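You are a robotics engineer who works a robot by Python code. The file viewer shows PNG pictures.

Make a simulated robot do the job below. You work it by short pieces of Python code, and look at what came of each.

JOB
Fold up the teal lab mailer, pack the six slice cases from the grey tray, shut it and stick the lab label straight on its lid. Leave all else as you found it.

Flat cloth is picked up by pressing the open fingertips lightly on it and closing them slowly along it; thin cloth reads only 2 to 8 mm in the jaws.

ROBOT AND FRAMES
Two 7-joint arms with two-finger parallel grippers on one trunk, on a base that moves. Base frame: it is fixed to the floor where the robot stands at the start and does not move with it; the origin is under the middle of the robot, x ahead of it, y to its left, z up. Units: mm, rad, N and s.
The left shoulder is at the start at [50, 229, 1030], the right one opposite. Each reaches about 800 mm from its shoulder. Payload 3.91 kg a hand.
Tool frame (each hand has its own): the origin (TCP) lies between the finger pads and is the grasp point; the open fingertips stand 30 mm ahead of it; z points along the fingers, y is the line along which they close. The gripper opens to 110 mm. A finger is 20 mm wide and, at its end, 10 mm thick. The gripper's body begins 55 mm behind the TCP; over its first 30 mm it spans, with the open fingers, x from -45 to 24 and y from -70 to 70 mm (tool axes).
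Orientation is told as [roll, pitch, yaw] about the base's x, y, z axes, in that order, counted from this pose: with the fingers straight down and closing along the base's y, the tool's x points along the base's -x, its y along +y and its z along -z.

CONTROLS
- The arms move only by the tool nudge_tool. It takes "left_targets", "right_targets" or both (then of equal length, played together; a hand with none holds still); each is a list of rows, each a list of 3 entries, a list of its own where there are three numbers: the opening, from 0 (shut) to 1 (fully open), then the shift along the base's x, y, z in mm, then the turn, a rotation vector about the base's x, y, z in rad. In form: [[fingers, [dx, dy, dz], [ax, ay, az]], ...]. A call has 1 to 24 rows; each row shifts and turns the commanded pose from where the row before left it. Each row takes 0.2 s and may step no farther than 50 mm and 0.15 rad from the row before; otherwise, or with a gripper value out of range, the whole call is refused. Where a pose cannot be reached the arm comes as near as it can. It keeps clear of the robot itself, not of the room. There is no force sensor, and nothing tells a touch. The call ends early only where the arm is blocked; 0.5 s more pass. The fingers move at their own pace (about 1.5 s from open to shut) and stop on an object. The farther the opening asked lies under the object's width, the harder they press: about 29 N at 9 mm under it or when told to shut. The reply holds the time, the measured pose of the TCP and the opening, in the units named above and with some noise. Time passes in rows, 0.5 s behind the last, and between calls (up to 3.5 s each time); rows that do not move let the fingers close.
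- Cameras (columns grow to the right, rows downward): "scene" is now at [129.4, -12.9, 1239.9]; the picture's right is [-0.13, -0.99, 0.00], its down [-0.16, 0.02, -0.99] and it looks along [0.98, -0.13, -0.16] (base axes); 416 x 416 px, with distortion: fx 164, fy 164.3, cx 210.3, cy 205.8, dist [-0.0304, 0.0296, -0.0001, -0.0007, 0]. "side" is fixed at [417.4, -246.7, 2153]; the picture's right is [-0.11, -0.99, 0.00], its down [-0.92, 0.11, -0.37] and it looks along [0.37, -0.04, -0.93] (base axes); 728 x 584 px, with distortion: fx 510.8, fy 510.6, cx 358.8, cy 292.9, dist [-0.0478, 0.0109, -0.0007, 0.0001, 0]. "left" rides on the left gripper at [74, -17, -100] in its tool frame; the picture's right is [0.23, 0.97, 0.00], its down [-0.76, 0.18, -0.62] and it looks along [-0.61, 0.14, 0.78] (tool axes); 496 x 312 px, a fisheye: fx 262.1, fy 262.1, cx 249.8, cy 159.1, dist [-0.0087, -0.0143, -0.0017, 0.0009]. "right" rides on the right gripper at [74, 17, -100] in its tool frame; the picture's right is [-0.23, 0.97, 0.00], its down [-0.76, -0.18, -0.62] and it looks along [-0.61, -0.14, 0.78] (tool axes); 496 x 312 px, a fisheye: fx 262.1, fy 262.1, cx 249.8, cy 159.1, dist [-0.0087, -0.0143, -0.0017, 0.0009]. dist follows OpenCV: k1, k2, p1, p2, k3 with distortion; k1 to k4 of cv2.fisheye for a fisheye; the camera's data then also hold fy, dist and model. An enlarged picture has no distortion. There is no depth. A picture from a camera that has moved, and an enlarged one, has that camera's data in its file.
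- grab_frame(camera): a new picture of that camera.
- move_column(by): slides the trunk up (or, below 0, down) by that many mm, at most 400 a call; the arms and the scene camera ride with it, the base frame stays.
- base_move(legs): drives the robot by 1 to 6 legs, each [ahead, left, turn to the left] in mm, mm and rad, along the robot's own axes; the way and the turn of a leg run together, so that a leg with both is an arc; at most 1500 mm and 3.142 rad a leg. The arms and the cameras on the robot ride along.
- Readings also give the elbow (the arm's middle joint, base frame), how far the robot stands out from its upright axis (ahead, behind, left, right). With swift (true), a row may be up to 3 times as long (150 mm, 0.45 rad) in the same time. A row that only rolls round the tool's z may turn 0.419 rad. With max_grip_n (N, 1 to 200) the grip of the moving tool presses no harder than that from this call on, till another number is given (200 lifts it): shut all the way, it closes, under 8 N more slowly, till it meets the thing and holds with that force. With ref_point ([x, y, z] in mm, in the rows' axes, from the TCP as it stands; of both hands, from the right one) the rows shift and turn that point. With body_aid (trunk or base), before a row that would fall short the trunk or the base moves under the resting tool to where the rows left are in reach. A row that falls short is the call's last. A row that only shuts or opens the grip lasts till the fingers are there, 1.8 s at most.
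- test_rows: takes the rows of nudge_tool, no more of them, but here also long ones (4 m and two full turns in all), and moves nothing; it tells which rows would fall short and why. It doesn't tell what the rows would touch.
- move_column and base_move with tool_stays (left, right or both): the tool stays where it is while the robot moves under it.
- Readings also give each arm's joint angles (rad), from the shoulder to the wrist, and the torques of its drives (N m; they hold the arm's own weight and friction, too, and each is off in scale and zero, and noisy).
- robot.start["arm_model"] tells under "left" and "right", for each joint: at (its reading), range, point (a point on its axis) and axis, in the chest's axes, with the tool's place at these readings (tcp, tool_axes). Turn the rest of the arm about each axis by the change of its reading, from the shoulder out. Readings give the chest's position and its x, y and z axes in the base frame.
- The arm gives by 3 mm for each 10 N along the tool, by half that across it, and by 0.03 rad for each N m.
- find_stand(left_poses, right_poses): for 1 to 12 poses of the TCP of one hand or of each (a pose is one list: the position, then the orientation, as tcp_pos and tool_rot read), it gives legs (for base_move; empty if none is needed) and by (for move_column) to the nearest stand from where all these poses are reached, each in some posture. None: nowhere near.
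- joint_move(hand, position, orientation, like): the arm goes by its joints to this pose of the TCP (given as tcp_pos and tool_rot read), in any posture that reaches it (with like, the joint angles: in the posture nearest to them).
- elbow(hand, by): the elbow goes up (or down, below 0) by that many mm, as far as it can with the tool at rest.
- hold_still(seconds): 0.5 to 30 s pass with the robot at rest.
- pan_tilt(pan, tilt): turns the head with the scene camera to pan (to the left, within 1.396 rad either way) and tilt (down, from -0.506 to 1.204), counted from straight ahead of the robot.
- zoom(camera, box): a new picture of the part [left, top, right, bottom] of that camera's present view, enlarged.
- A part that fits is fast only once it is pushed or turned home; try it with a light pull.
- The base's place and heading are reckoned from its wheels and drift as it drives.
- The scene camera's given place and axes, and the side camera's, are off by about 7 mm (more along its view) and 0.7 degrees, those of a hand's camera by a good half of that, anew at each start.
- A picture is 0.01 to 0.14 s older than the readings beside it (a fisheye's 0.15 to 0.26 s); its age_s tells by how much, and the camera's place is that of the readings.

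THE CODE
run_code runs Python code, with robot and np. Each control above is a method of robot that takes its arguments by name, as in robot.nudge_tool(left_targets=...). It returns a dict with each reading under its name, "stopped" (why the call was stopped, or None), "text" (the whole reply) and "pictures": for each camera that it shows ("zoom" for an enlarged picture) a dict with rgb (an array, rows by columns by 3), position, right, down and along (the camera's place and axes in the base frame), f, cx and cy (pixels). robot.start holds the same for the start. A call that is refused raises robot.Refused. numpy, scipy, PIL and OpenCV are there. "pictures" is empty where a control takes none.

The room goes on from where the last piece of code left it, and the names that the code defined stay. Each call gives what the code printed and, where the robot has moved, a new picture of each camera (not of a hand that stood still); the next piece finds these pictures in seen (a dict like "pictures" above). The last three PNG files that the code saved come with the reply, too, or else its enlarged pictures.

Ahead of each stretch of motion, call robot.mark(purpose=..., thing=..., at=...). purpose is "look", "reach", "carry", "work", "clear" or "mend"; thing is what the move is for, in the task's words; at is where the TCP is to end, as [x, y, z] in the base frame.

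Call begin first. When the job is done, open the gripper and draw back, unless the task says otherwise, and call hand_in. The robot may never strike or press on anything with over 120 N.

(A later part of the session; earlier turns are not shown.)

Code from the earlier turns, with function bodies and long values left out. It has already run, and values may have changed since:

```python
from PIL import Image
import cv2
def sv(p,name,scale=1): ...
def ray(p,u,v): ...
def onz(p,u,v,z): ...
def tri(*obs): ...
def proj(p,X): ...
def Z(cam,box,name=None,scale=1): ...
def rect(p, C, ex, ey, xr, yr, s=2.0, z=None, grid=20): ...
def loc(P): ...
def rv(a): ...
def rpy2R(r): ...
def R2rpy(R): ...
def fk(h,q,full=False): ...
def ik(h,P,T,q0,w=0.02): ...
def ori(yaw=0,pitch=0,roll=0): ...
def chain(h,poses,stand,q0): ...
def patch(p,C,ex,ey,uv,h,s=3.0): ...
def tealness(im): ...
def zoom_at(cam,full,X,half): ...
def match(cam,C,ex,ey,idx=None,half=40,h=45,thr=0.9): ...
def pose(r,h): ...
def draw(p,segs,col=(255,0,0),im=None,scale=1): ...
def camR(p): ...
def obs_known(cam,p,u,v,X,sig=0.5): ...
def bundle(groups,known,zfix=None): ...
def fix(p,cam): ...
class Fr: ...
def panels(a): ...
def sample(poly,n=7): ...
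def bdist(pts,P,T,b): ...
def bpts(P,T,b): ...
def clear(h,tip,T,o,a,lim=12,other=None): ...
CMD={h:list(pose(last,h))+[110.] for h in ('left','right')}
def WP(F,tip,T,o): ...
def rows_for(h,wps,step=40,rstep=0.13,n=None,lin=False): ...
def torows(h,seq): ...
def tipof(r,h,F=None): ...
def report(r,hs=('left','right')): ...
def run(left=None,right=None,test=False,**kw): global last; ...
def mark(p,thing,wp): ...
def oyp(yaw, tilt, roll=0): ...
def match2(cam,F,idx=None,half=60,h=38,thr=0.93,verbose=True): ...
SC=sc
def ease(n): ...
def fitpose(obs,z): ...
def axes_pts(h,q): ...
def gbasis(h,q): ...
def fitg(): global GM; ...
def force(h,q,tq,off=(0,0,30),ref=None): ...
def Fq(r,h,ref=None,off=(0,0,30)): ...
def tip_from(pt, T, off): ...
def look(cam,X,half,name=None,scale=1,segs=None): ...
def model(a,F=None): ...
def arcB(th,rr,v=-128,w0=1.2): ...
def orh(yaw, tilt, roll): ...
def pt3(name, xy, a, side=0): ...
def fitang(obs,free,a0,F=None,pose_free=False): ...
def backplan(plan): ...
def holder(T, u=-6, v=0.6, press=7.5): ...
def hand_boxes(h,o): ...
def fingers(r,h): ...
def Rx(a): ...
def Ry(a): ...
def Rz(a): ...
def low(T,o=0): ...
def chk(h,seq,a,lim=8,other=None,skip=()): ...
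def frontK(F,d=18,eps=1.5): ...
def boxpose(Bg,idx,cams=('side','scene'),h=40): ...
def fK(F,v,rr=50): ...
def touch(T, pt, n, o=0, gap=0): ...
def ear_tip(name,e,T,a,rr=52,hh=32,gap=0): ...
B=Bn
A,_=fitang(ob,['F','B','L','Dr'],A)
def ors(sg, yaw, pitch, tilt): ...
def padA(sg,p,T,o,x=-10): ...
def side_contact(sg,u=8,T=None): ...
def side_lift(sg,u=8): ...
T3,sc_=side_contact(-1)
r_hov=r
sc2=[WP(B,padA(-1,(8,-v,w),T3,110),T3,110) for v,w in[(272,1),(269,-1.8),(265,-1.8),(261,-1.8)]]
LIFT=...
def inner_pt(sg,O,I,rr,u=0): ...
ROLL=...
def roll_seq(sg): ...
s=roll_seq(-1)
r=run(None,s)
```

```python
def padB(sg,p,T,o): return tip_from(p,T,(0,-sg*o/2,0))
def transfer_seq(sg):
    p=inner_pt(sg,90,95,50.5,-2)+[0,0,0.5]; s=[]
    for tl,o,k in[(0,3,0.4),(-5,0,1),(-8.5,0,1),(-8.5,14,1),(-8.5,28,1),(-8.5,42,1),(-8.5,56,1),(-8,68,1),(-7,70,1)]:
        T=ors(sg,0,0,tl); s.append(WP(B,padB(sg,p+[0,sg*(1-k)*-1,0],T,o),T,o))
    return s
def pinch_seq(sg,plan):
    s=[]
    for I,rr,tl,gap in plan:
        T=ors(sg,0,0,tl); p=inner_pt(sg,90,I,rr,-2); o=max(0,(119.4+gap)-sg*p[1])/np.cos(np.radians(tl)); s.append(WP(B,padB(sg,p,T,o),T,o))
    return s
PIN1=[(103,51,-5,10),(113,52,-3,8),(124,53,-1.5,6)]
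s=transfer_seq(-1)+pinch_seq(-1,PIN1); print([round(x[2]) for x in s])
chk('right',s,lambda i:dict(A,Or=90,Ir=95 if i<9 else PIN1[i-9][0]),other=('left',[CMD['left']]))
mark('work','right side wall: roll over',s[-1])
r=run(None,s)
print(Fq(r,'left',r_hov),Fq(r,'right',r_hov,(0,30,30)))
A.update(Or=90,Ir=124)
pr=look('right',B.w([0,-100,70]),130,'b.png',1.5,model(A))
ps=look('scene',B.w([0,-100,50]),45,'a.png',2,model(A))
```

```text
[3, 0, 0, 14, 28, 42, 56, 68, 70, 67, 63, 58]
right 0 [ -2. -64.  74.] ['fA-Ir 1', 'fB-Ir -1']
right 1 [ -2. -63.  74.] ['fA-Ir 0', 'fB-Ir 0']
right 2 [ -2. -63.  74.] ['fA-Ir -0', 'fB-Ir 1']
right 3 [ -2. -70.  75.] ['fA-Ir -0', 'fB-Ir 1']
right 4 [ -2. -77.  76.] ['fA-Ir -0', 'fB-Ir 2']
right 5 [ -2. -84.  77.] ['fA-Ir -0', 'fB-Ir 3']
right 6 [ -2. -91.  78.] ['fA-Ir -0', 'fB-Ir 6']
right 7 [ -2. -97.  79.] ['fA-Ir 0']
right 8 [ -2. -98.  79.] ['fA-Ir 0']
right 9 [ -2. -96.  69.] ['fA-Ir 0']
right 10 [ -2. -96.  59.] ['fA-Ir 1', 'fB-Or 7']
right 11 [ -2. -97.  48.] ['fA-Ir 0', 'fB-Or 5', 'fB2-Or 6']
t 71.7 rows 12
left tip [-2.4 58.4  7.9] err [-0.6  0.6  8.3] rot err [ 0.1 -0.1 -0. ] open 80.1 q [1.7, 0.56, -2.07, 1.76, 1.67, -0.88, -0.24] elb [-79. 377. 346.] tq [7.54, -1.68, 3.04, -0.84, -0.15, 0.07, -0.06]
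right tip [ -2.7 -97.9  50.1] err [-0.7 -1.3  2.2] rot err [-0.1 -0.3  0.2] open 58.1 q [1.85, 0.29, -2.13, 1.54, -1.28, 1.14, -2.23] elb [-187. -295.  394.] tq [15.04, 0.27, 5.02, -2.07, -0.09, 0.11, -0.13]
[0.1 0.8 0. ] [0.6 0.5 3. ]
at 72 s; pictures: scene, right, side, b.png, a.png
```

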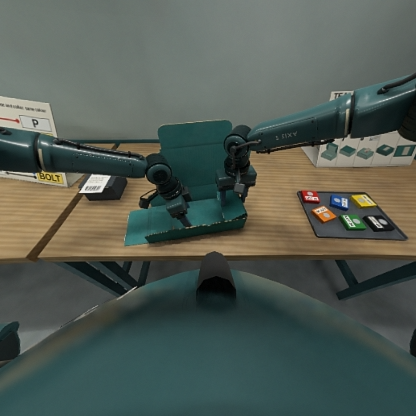

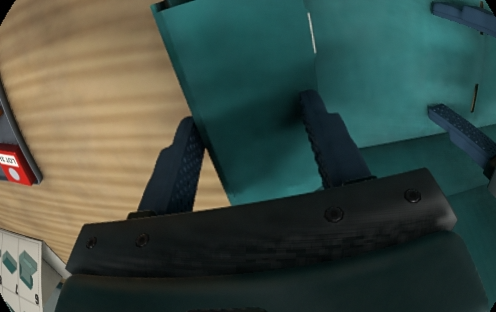

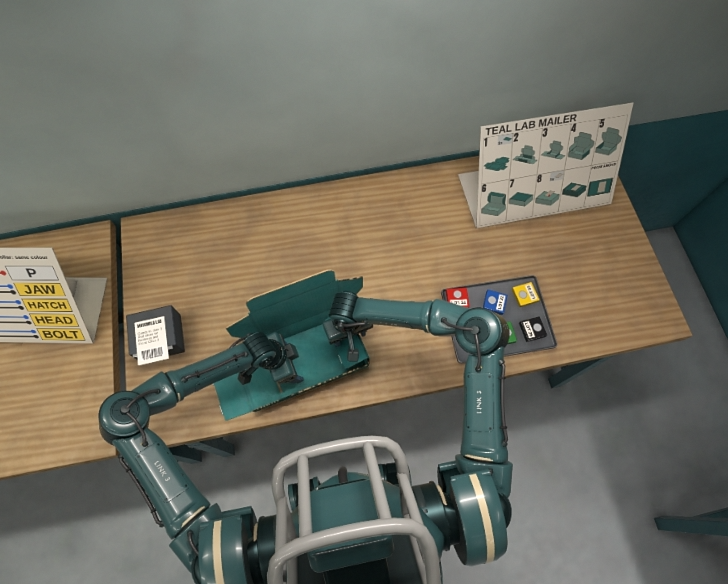

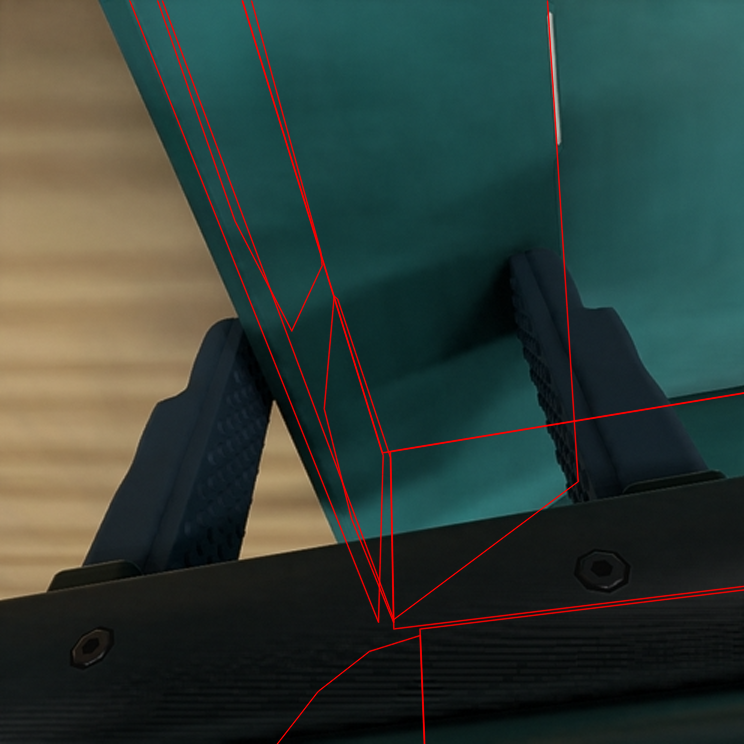

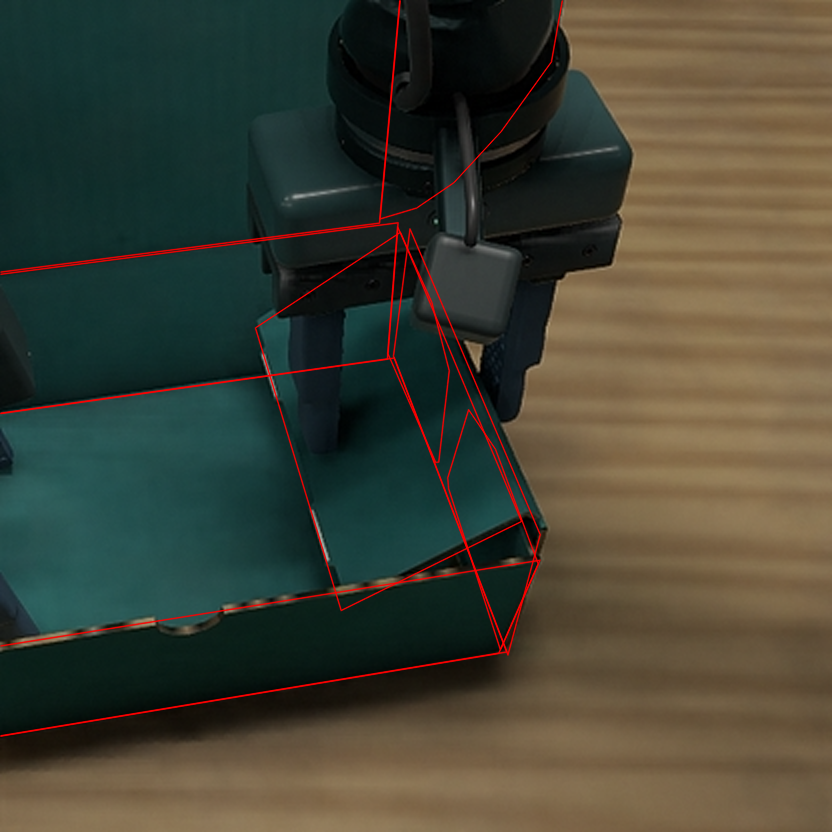

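```python
PIN2=[(135,54,0,4),(146,55,0,2.5),(156,56,0,1.5),(165,57,0,0.5),(173,57,0,0),(179,57,0,0)]
def pinch_end(sg):
    s=pinch_seq(sg,PIN2); T=ors(sg,0,0,0); w=B.l(s[-1][0]+30*s[-1][1][:,2])[2]
    return s+[WP(B,(-2,sg*114.8,w),T,0)]*3
s=pinch_end(-1); print([(round(x[2]),B.l(x[0]+30*x[1][:,2]).round()) for x in s])
mark('work','right side wall: lock the tabs',s[-1])
r=run(None,s)
print(Fq(r,'left',r_hov),Fq(r,'right',r_hov,(0,0,30)))
A.update(Or=90,Ir=180)
pr=look('right',B.w([-20,-110,30]),100,'b.png',1.5)
ps=look('scene',B.w([0,-105,30]),35,'a.png',2)
```

```text
[(50, array([ -2., -98.,  38.])), (42, array([  -2., -101.,   30.])), (33, array([  -2., -104.,   23.])), (24, array([  -2., -108.,   19.])), (16, array([  -2., -111.,   17.])), (10, array([  -2., -114.,   16.])), (0, array([  -2., -115.,   16.])), (0, array([  -2., -115.,   16.])), (0, array([  -2., -115.,   16.]))]
t 74.3 rows 9
left tip [-2.5 58.3  8. ] err [-0.7  0.5  8.4] rot err [ 0.  -0.2 -0.1] open 80.0 q [1.7, 0.56, -2.07, 1.76, 1.67, -0.88, -0.24] elb [-76. 375. 344.] tq [8.0, -1.38, 3.17, -0.33, 0.03, -0.04, -0.02]
right tip [  -2.3 -111.6   25.9] err [-0.3  3.2 10.2] rot err [ 0.3 -0.6  0.1] open 11.2 q [1.8, 0.34, -2.14, 1.54, -1.31, 1.09, -2.26] elb [-185. -308.  377.] tq [9.14, -0.26, 0.41, -0.62, -0.58, 0.15, -0.05]
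[ 1.4  0.2 -1.9] [-1.1  1.8 18.3]
at 75 s; pictures: scene, right, side, b.png, a.png
```

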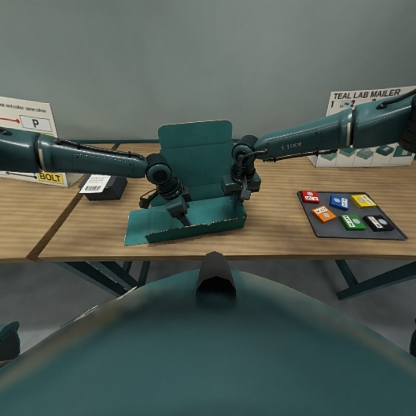

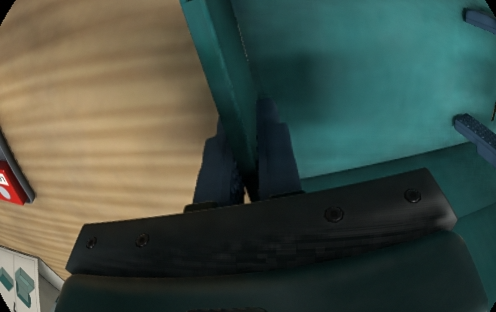

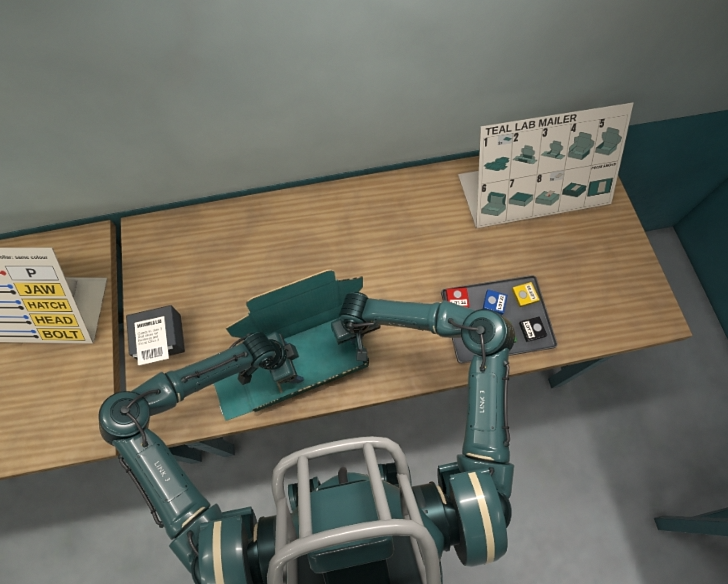

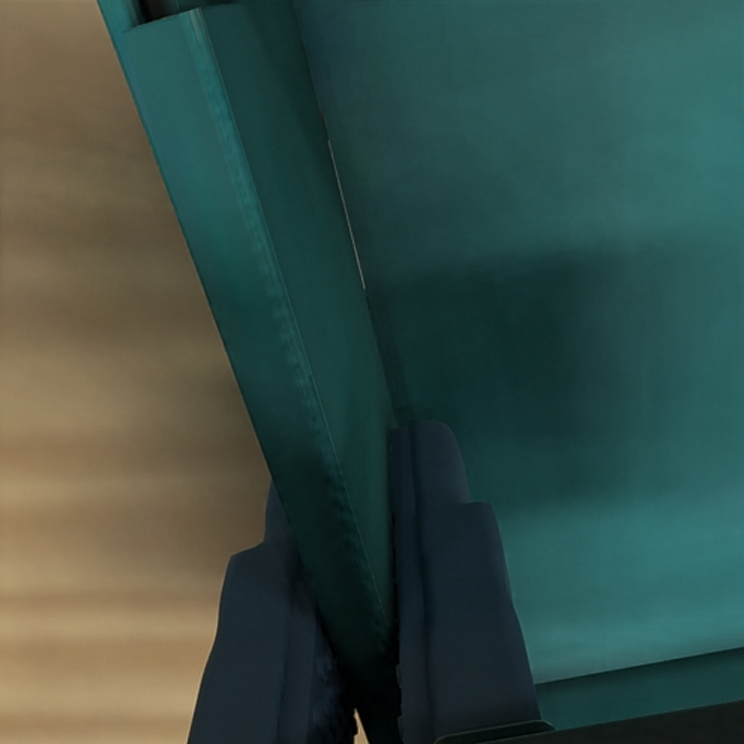

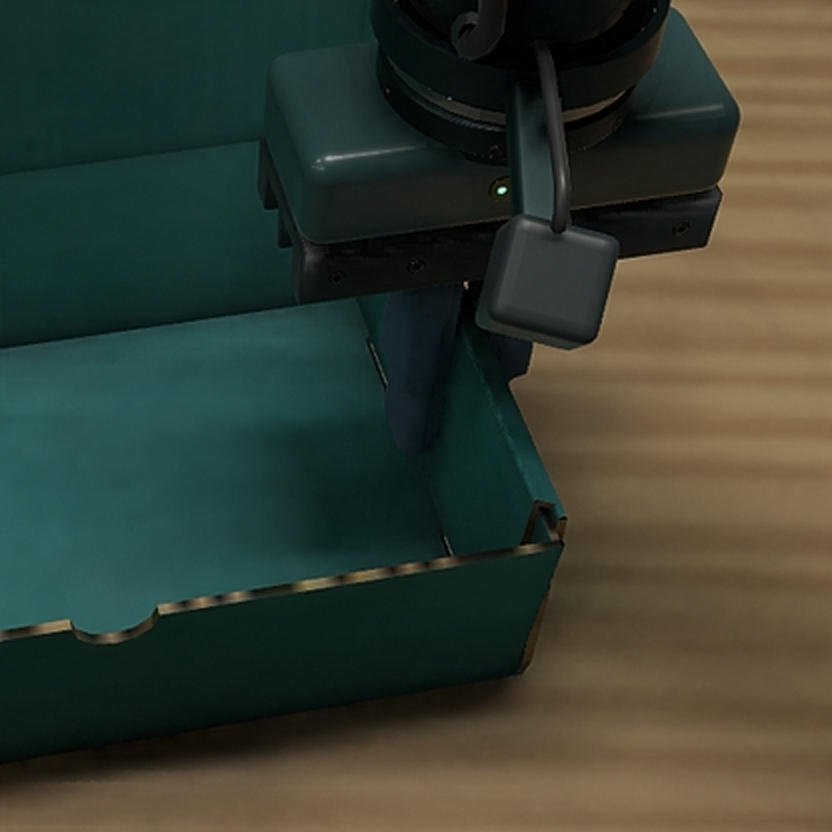

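```python
p1=look('scene',B.w([40,-108,5]),12,'a.png',2,[B.w(np.array([(24.5,-109.3,3),(56,-109.3,3),(56,-113.7,3),(24.5,-113.7,3),(24.5,-109.3,3)]))])
p2=look('right',B.w([-40,-109,5]),42,'b.png',2)
p3=look('side',B.w([-10,-110,20]),30,'c.png',1.4)
```

```text
at 75 s; pictures: a.png, b.png, c.png
```

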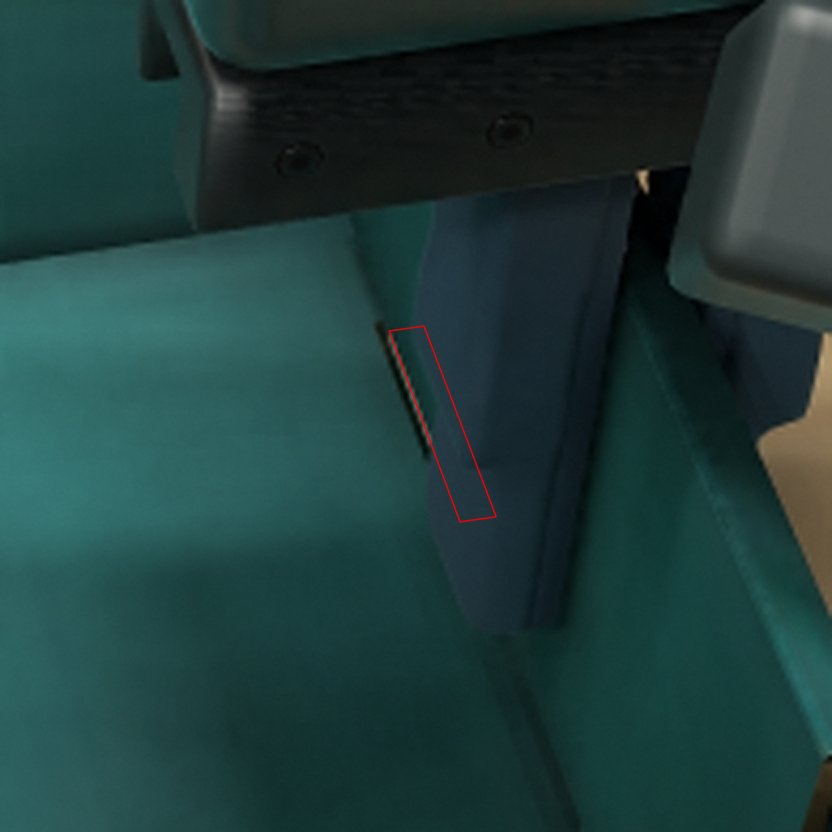

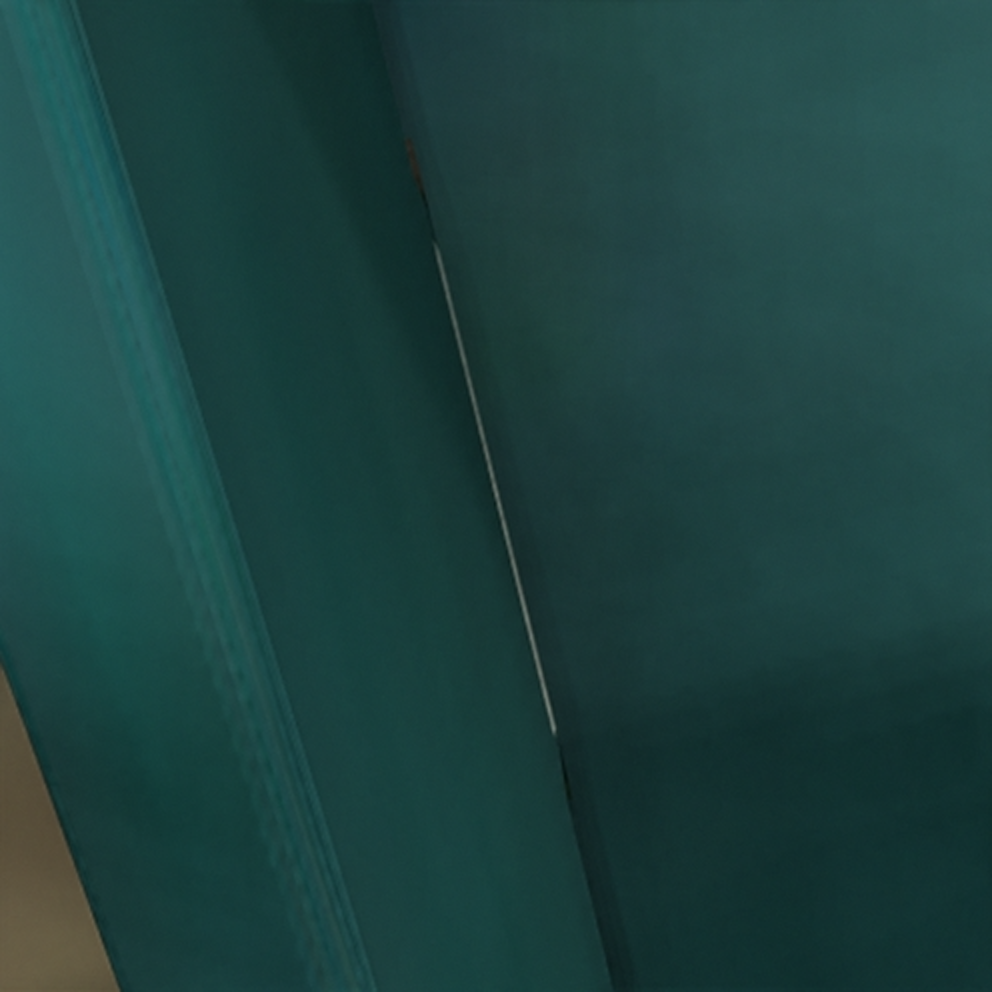

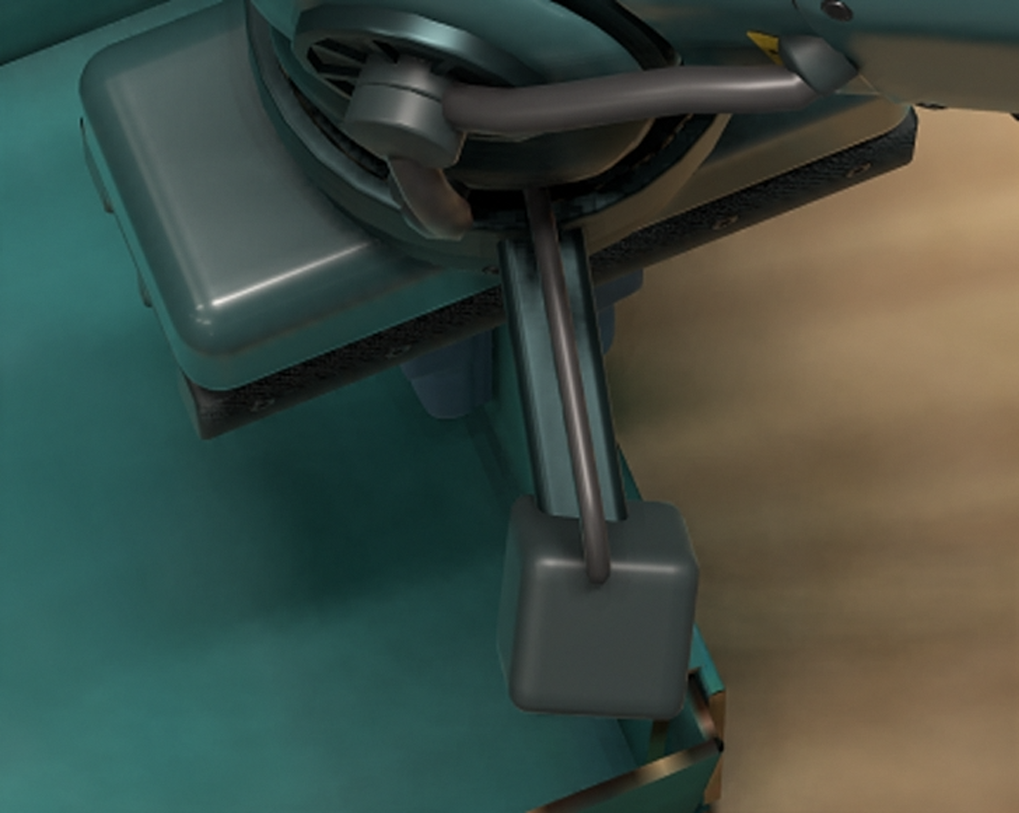

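```python
T=ors(-1,0,0,0)
s=[WP(B,(-2,-114,24),T,8),WP(B,(-2,-113,26),T,24),WP(B,(-2,-112,30),T,38)]
mark('clear','right side wall',s[-1])
r=run(None,s)
print(Fq(r,'left',r_hov),Fq(r,'right',r_hov,(0,0,30)))
pr=look('right',B.w([-30,-110,30]),110,'b.png',1.5,model(A))
ps=look('scene',B.w([0,-105,30]),35,'a.png',2)
```

```text
t 75.4 rows 3
left tip [-2.4 58.1  7.9] err [-0.6  0.4  8.3] rot err [ 0.  -0.2 -0.1] open 80.0 q [1.7, 0.56, -2.07, 1.77, 1.67, -0.88, -0.24] elb [-76. 374. 346.] tq [7.86, -1.29, 2.94, -0.81, -0.19, 0.06, -0.01]
right tip [  -2.6 -109.8   30.3] err [-0.6  2.2  0.3] rot err [-0.1 -0.3  0.1] open 38.4 q [1.81, 0.34, -2.14, 1.55, -1.31, 1.1, -2.25] elb [-188. -309.  381.] tq [16.79, 1.7, 5.61, -2.35, -0.21, 0.22, -0.16]
[ 0.   0.5 -0.5] [ 0.1  1.9 -0.9]
at 75 s; pictures: scene, right, side, b.png, a.png
```

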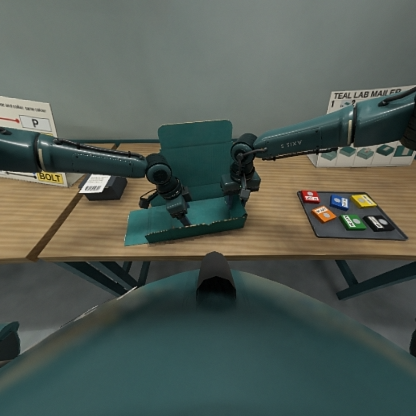

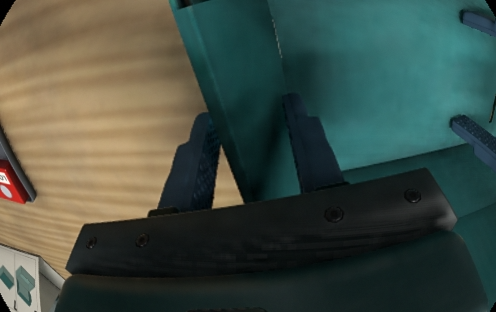

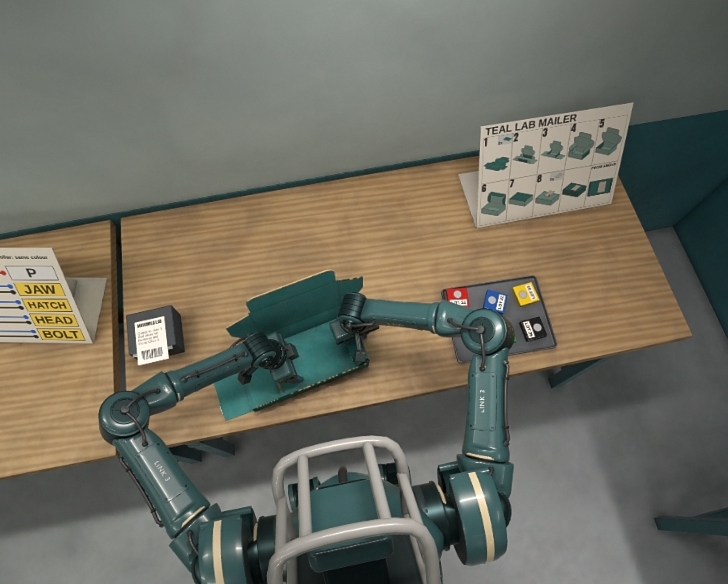

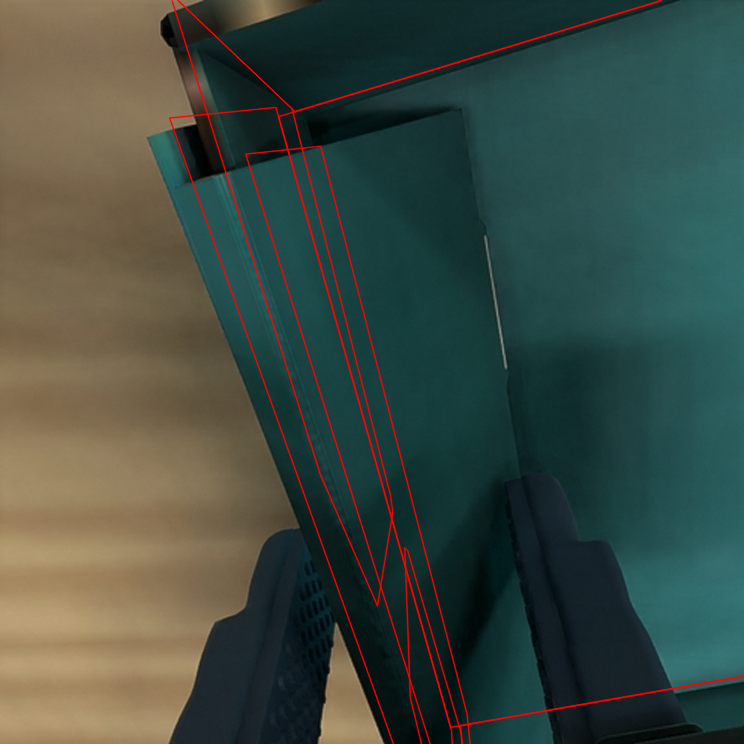

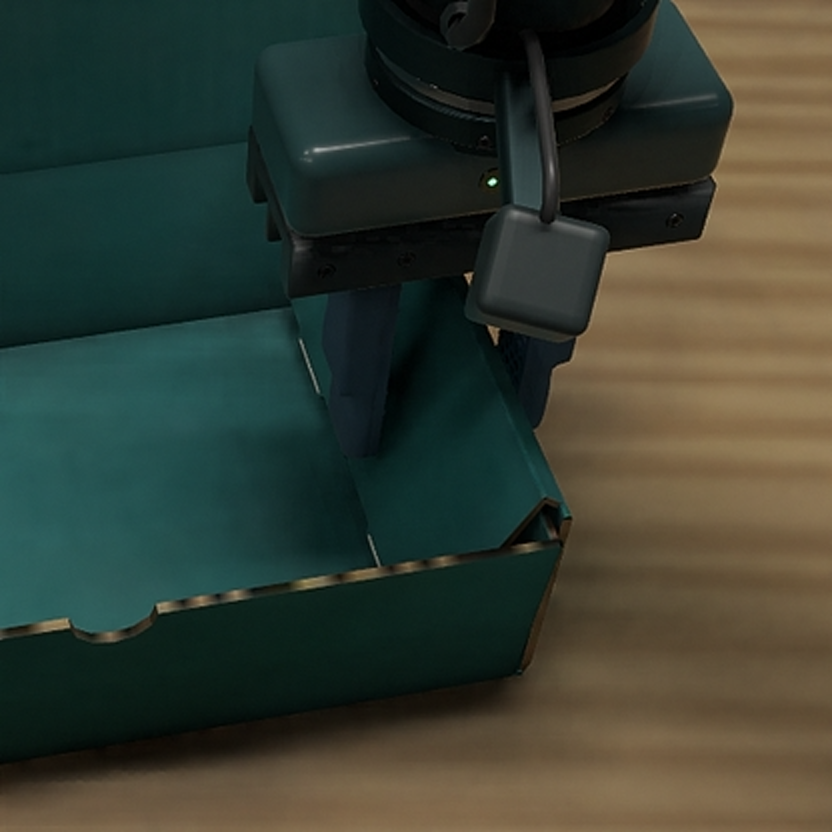

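```python
def seat_pre(sg,u0=-2,w0=30,o0=38):
    s=[]
    for k,o in zip(np.linspace(0.2,1,5),[34,28,21,15,11]):
        T=ors(sg,0,36*k,-2*k); s.append(WP(B,(u0+(35-u0)*k,sg*(113.8-0.0),w0+(26-w0)*k),T,o))
    return s
def seat_press(sg,ws,o=9): T=ors(sg,0,36,-2); return [WP(B,(35,sg*114.2,w),T,o) for w in ws]
s=seat_pre(-1)+seat_press(-1,[24,20,16,12,9])
A.update(F=86,B=86,L=2,Or=90,Ir=180)
chk('right',s[:7],A,other=('left',[CMD['left']]),skip=('fA','fB'),lim=12)
rt=robot.test_rows(right_targets=torows('right',s)); print(rt['text'])
mark('mend','right side wall: seat the tabs',s[-1])
r=run(None,s)
print(Fq(r,'left',r_hov),Fq(r,'right',r_hov,(23,0,-55)))
ps=look('scene',B.w([0,-105,30]),35,'a.png',2)
pr=look('right',B.w([-30,-110,50]),130,'b.png',1.5)
```

```text
right 4 [  35. -114.   26.] ['rail-eFr 10', 'rail-Or 8', 'rail-Ir 8']
right 5 [  35. -114.   24.] ['rail-eFr 8', 'rail-Or 6', 'rail-Ir 6']
right 6 [  35. -114.   20.] ['rail-eFr 4', 'rail-Or 3', 'rail-Ir 3', 'cam-F 10']
every row is in reach
t 77.8 rows 10
left tip [-2.4 58.1  8. ] err [-0.6  0.3  8.4] rot err [ 0.  -0.3 -0. ] open 80.0 q [1.7, 0.56, -2.07, 1.76, 1.67, -0.87, -0.24] elb [-75. 376. 347.] tq [8.08, -1.44, 3.13, 0.24, 0.2, -0.06, -0.01]
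right tip [  32.8 -113.9   20.9] err [-2.2  0.3 11.9] rot err [0.6 0.3 0.4] open 10.0 q [1.78, 0.43, -2.23, 1.89, -2.34, 0.9, -1.48] elb [-203. -335.  368.] tq [6.5, -2.5, 1.06, -0.27, 0.41, -0.88, -0.1]
[ 2.5  0.4 -2.7] [-2.4 -5.4 22.8]
at 79 s; pictures: scene, right, side, a.png, b.png
```

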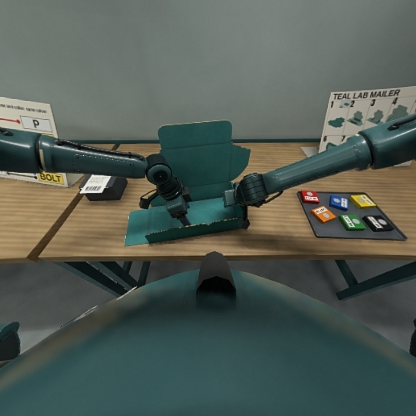

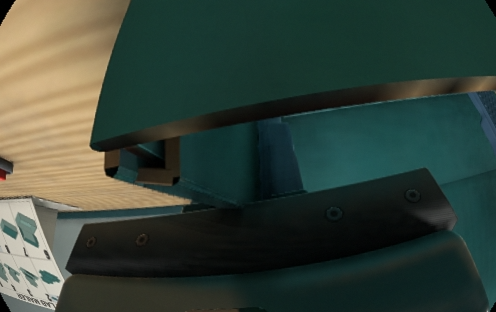

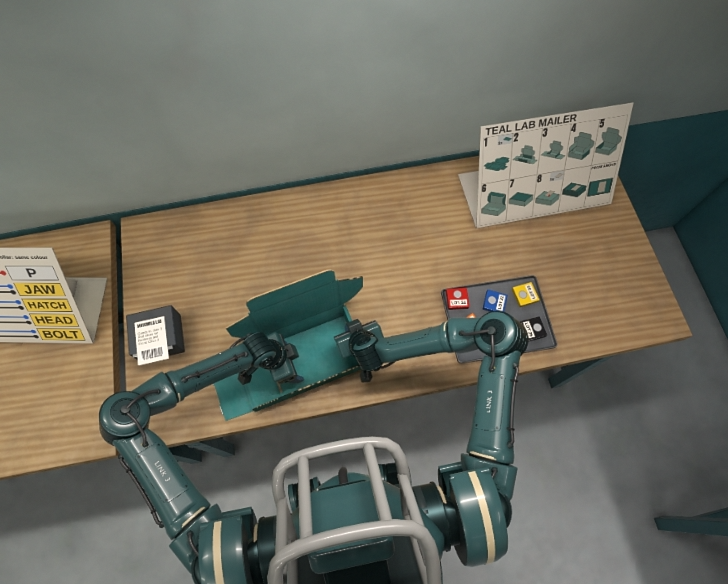

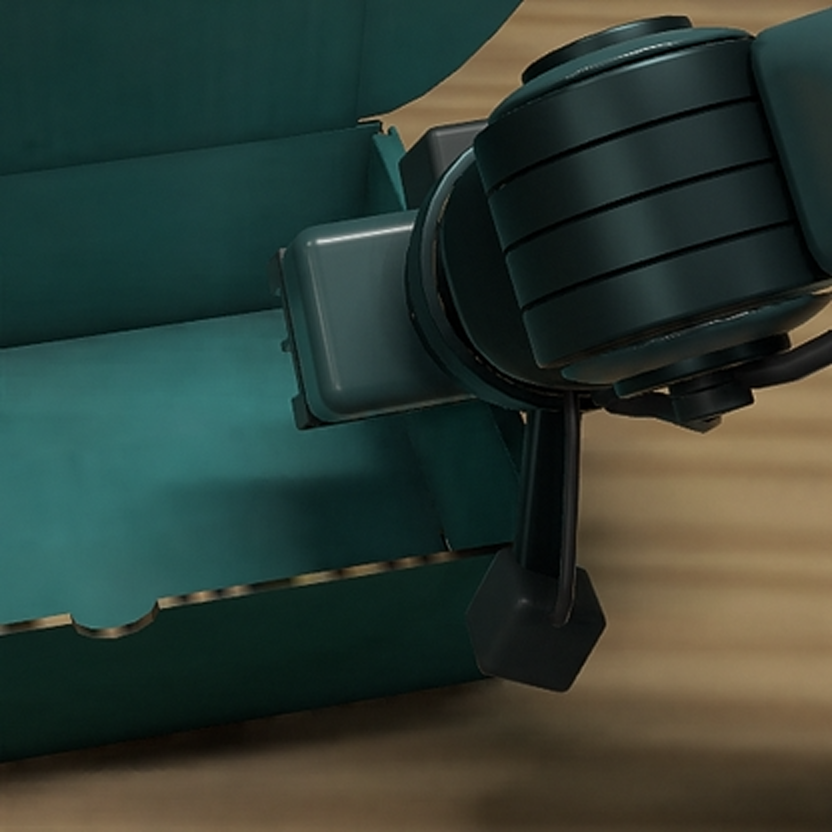

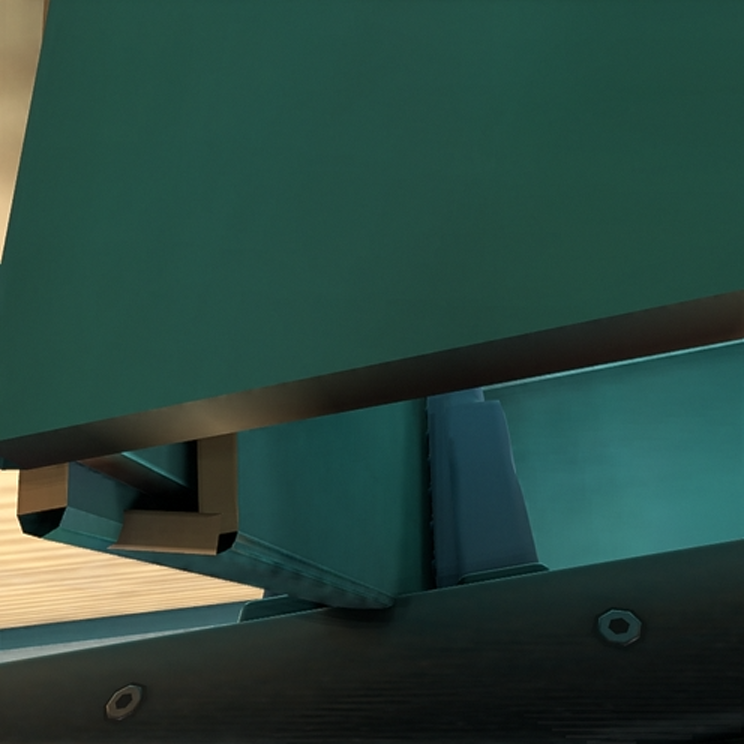

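```python
def endview(h,sg,name,u=-73.2):
    p=look(h,B.w([u,sg*113,73]),75)
    s=30; vs=np.arange(sg*113+16,sg*113-16,-1/s); ws=np.arange(84,62,-1/s); W,V=np.meshgrid(ws,vs,indexing='ij')
    P=B.w(np.stack([np.full_like(V,u),V,W],-1).reshape(-1,3)); uv=proj(p,P).reshape(V.shape+(2,)).astype(np.float32)
    im=cv2.remap(np.asarray(p['rgb']).astype(np.uint8),uv[...,0],uv[...,1],cv2.INTER_CUBIC)
    im=np.clip(im.astype(float)*1.8,0,255).astype(np.uint8)
    for w in range(64,84,2): y=int((84-w)*s); cv2.line(im,(0,y),(20,y),(255,255,255),1); cv2.putText(im,str(w),(22,y+4),0,0.45,(255,255,255),1)
    for v in range(int(sg*113-14),int(sg*113+16),2): x=int((sg*113+16-v)*s); cv2.line(im,(x,0),(x,12),(255,255,255),1); cv2.putText(im,str(v),(x-16,26),0,0.4,(255,255,255),1)
    Image.fromarray(im).save(name); return im
ev1=endview('right',-1,'a.png')
ps=look('scene',B.w([-30,-108,5]),12,'b.png',2)
```

```text
at 79 s; pictures: a.png, b.png
```

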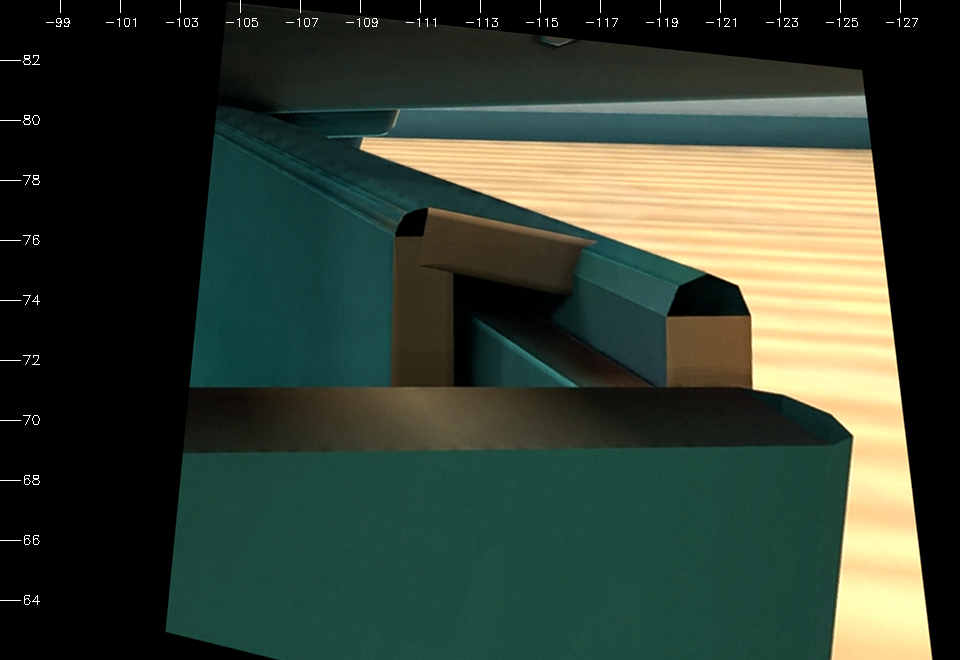

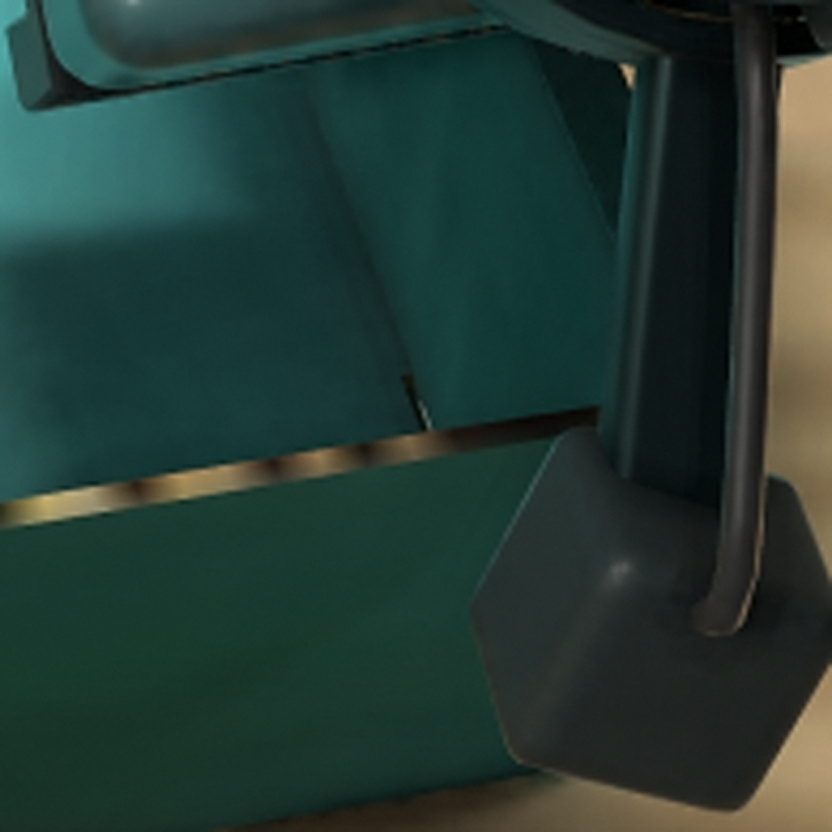

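```python
s=seat_press(-1,[6,3,3])
mark('work','right side wall: seat the tabs',s[-1])
r=run(None,s)
print(Fq(r,'left',r_hov),Fq(r,'right',r_hov,(23,0,-55)))
ev2=endview('right',-1,'a.png')
ps=look('scene',B.w([-30,-108,5]),12,'b.png',2)
```

```text
t 79.8 rows 3
left tip [-2.5 58.   8. ] err [-0.7  0.3  8.4] rot err [-0.  -0.3 -0.1] open 79.6 q [1.7, 0.56, -2.07, 1.76, 1.67, -0.87, -0.24] elb [-75. 373. 345.] tq [7.62, -1.64, 3.25, 0.19, 0.36, -0.12, -0.04]
right tip [  31.5 -113.5   18.7] err [-3.5  0.7 15.7] rot err [0.4 0.6 0.1] open 10.6 q [1.77, 0.42, -2.23, 1.88, -2.33, 0.9, -1.48] elb [-201. -332.  366.] tq [4.1, -3.05, -0.39, -0.56, 0.34, -1.15, -0.13]
[ 3.1  0.5 -2.5] [-5.5 -7.8 30.5]
at 80 s; pictures: scene, side, a.png, b.png
```

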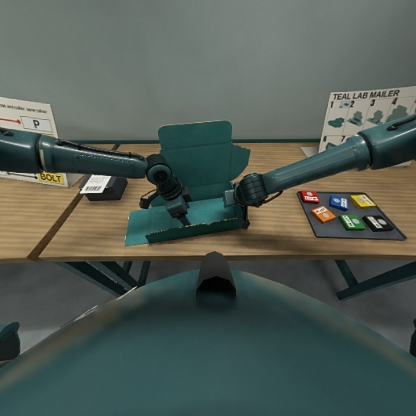

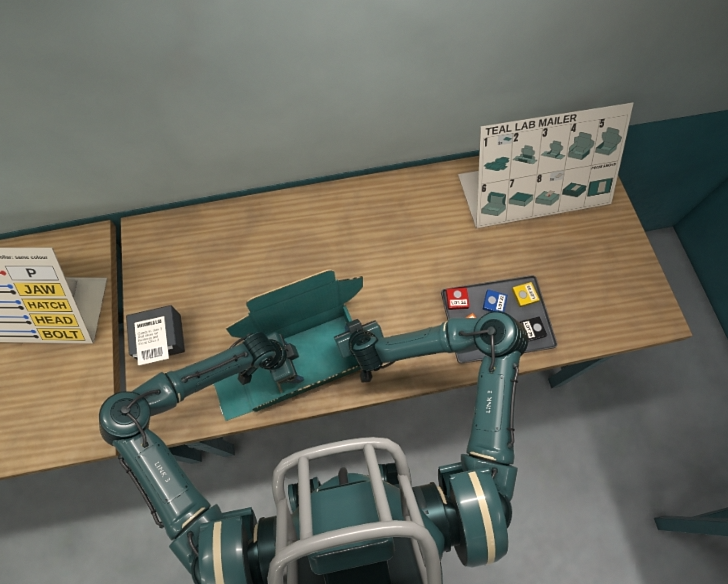

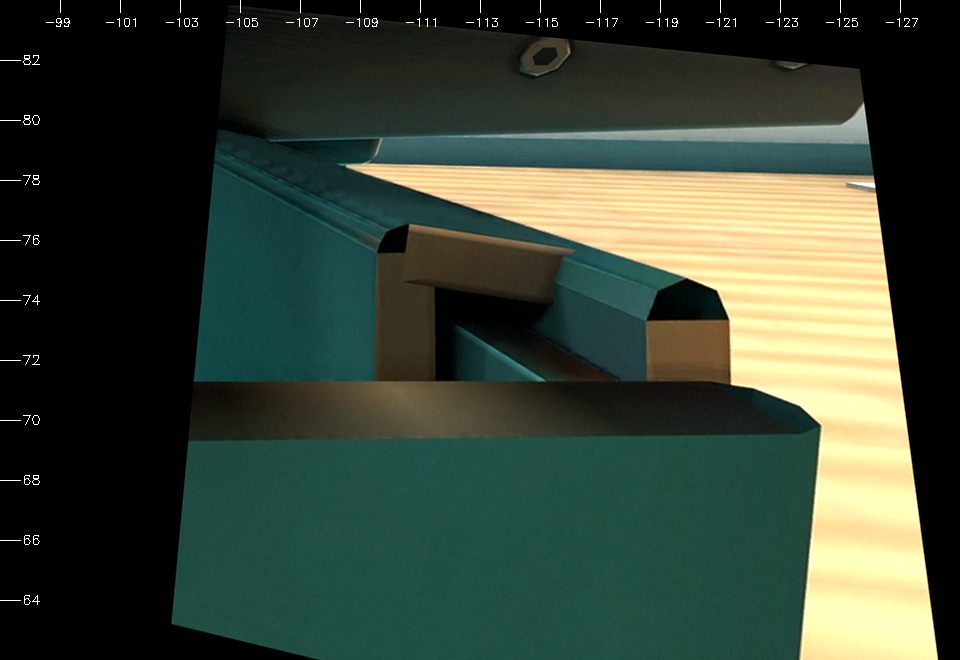

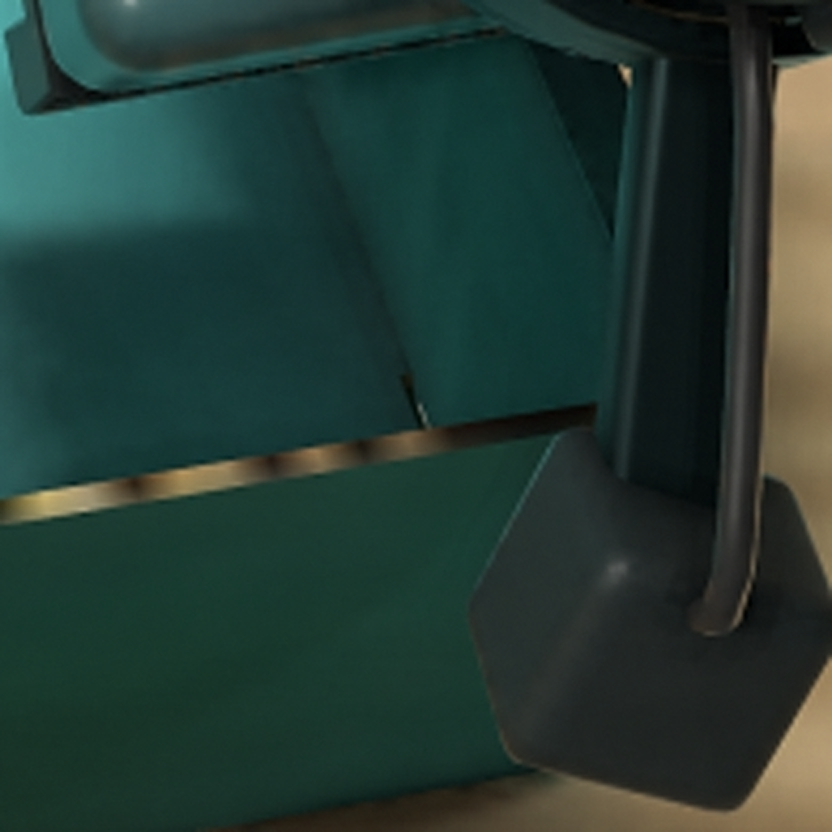

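```python
T=ors(-1,0,36,-2)
s=[WP(B,(35,-114.2,3),T,20),WP(B,(35,-114,8),T,32),WP(B,(34,-113.8,17),T,36),WP(B,(33,-113.8,27),T,36)]
mark('clear','right side wall',s[-1])
r=run(None,s)
print(Fq(r,'left',r_hov),Fq(r,'right',r_hov,(0,0,30)))
ev3=endview('right',-1,'a.png')
ps=look('scene',B.w([-10,-105,20]),25,'b.png',2)
```

```text
t 82.1 rows 4
left tip [-2.4 58.1  7.9] err [-0.6  0.3  8.3] rot err [ 0.  -0.2 -0.1] open 79.6 q [1.7, 0.56, -2.07, 1.76, 1.67, -0.87, -0.24] elb [-78. 374. 344.] tq [8.59, -1.06, 3.12, -0.95, -0.2, 0.04, 0.02]
right tip [  31.  -112.1   26.5] err [-2.   1.7 -0.5] rot err [-0.2 -0.1  0.1] open 35.9 q [1.79, 0.43, -2.22, 1.91, -2.33, 0.93, -1.48] elb [-203. -334.  370.] tq [14.81, -0.1, 5.8, -1.11, -0.58, -0.08, -0.07]
[ 0.  -0.1 -2.1] [-1.  -0.4  0.7]
at 82 s; pictures: scene, right, side, a.png, b.png
```

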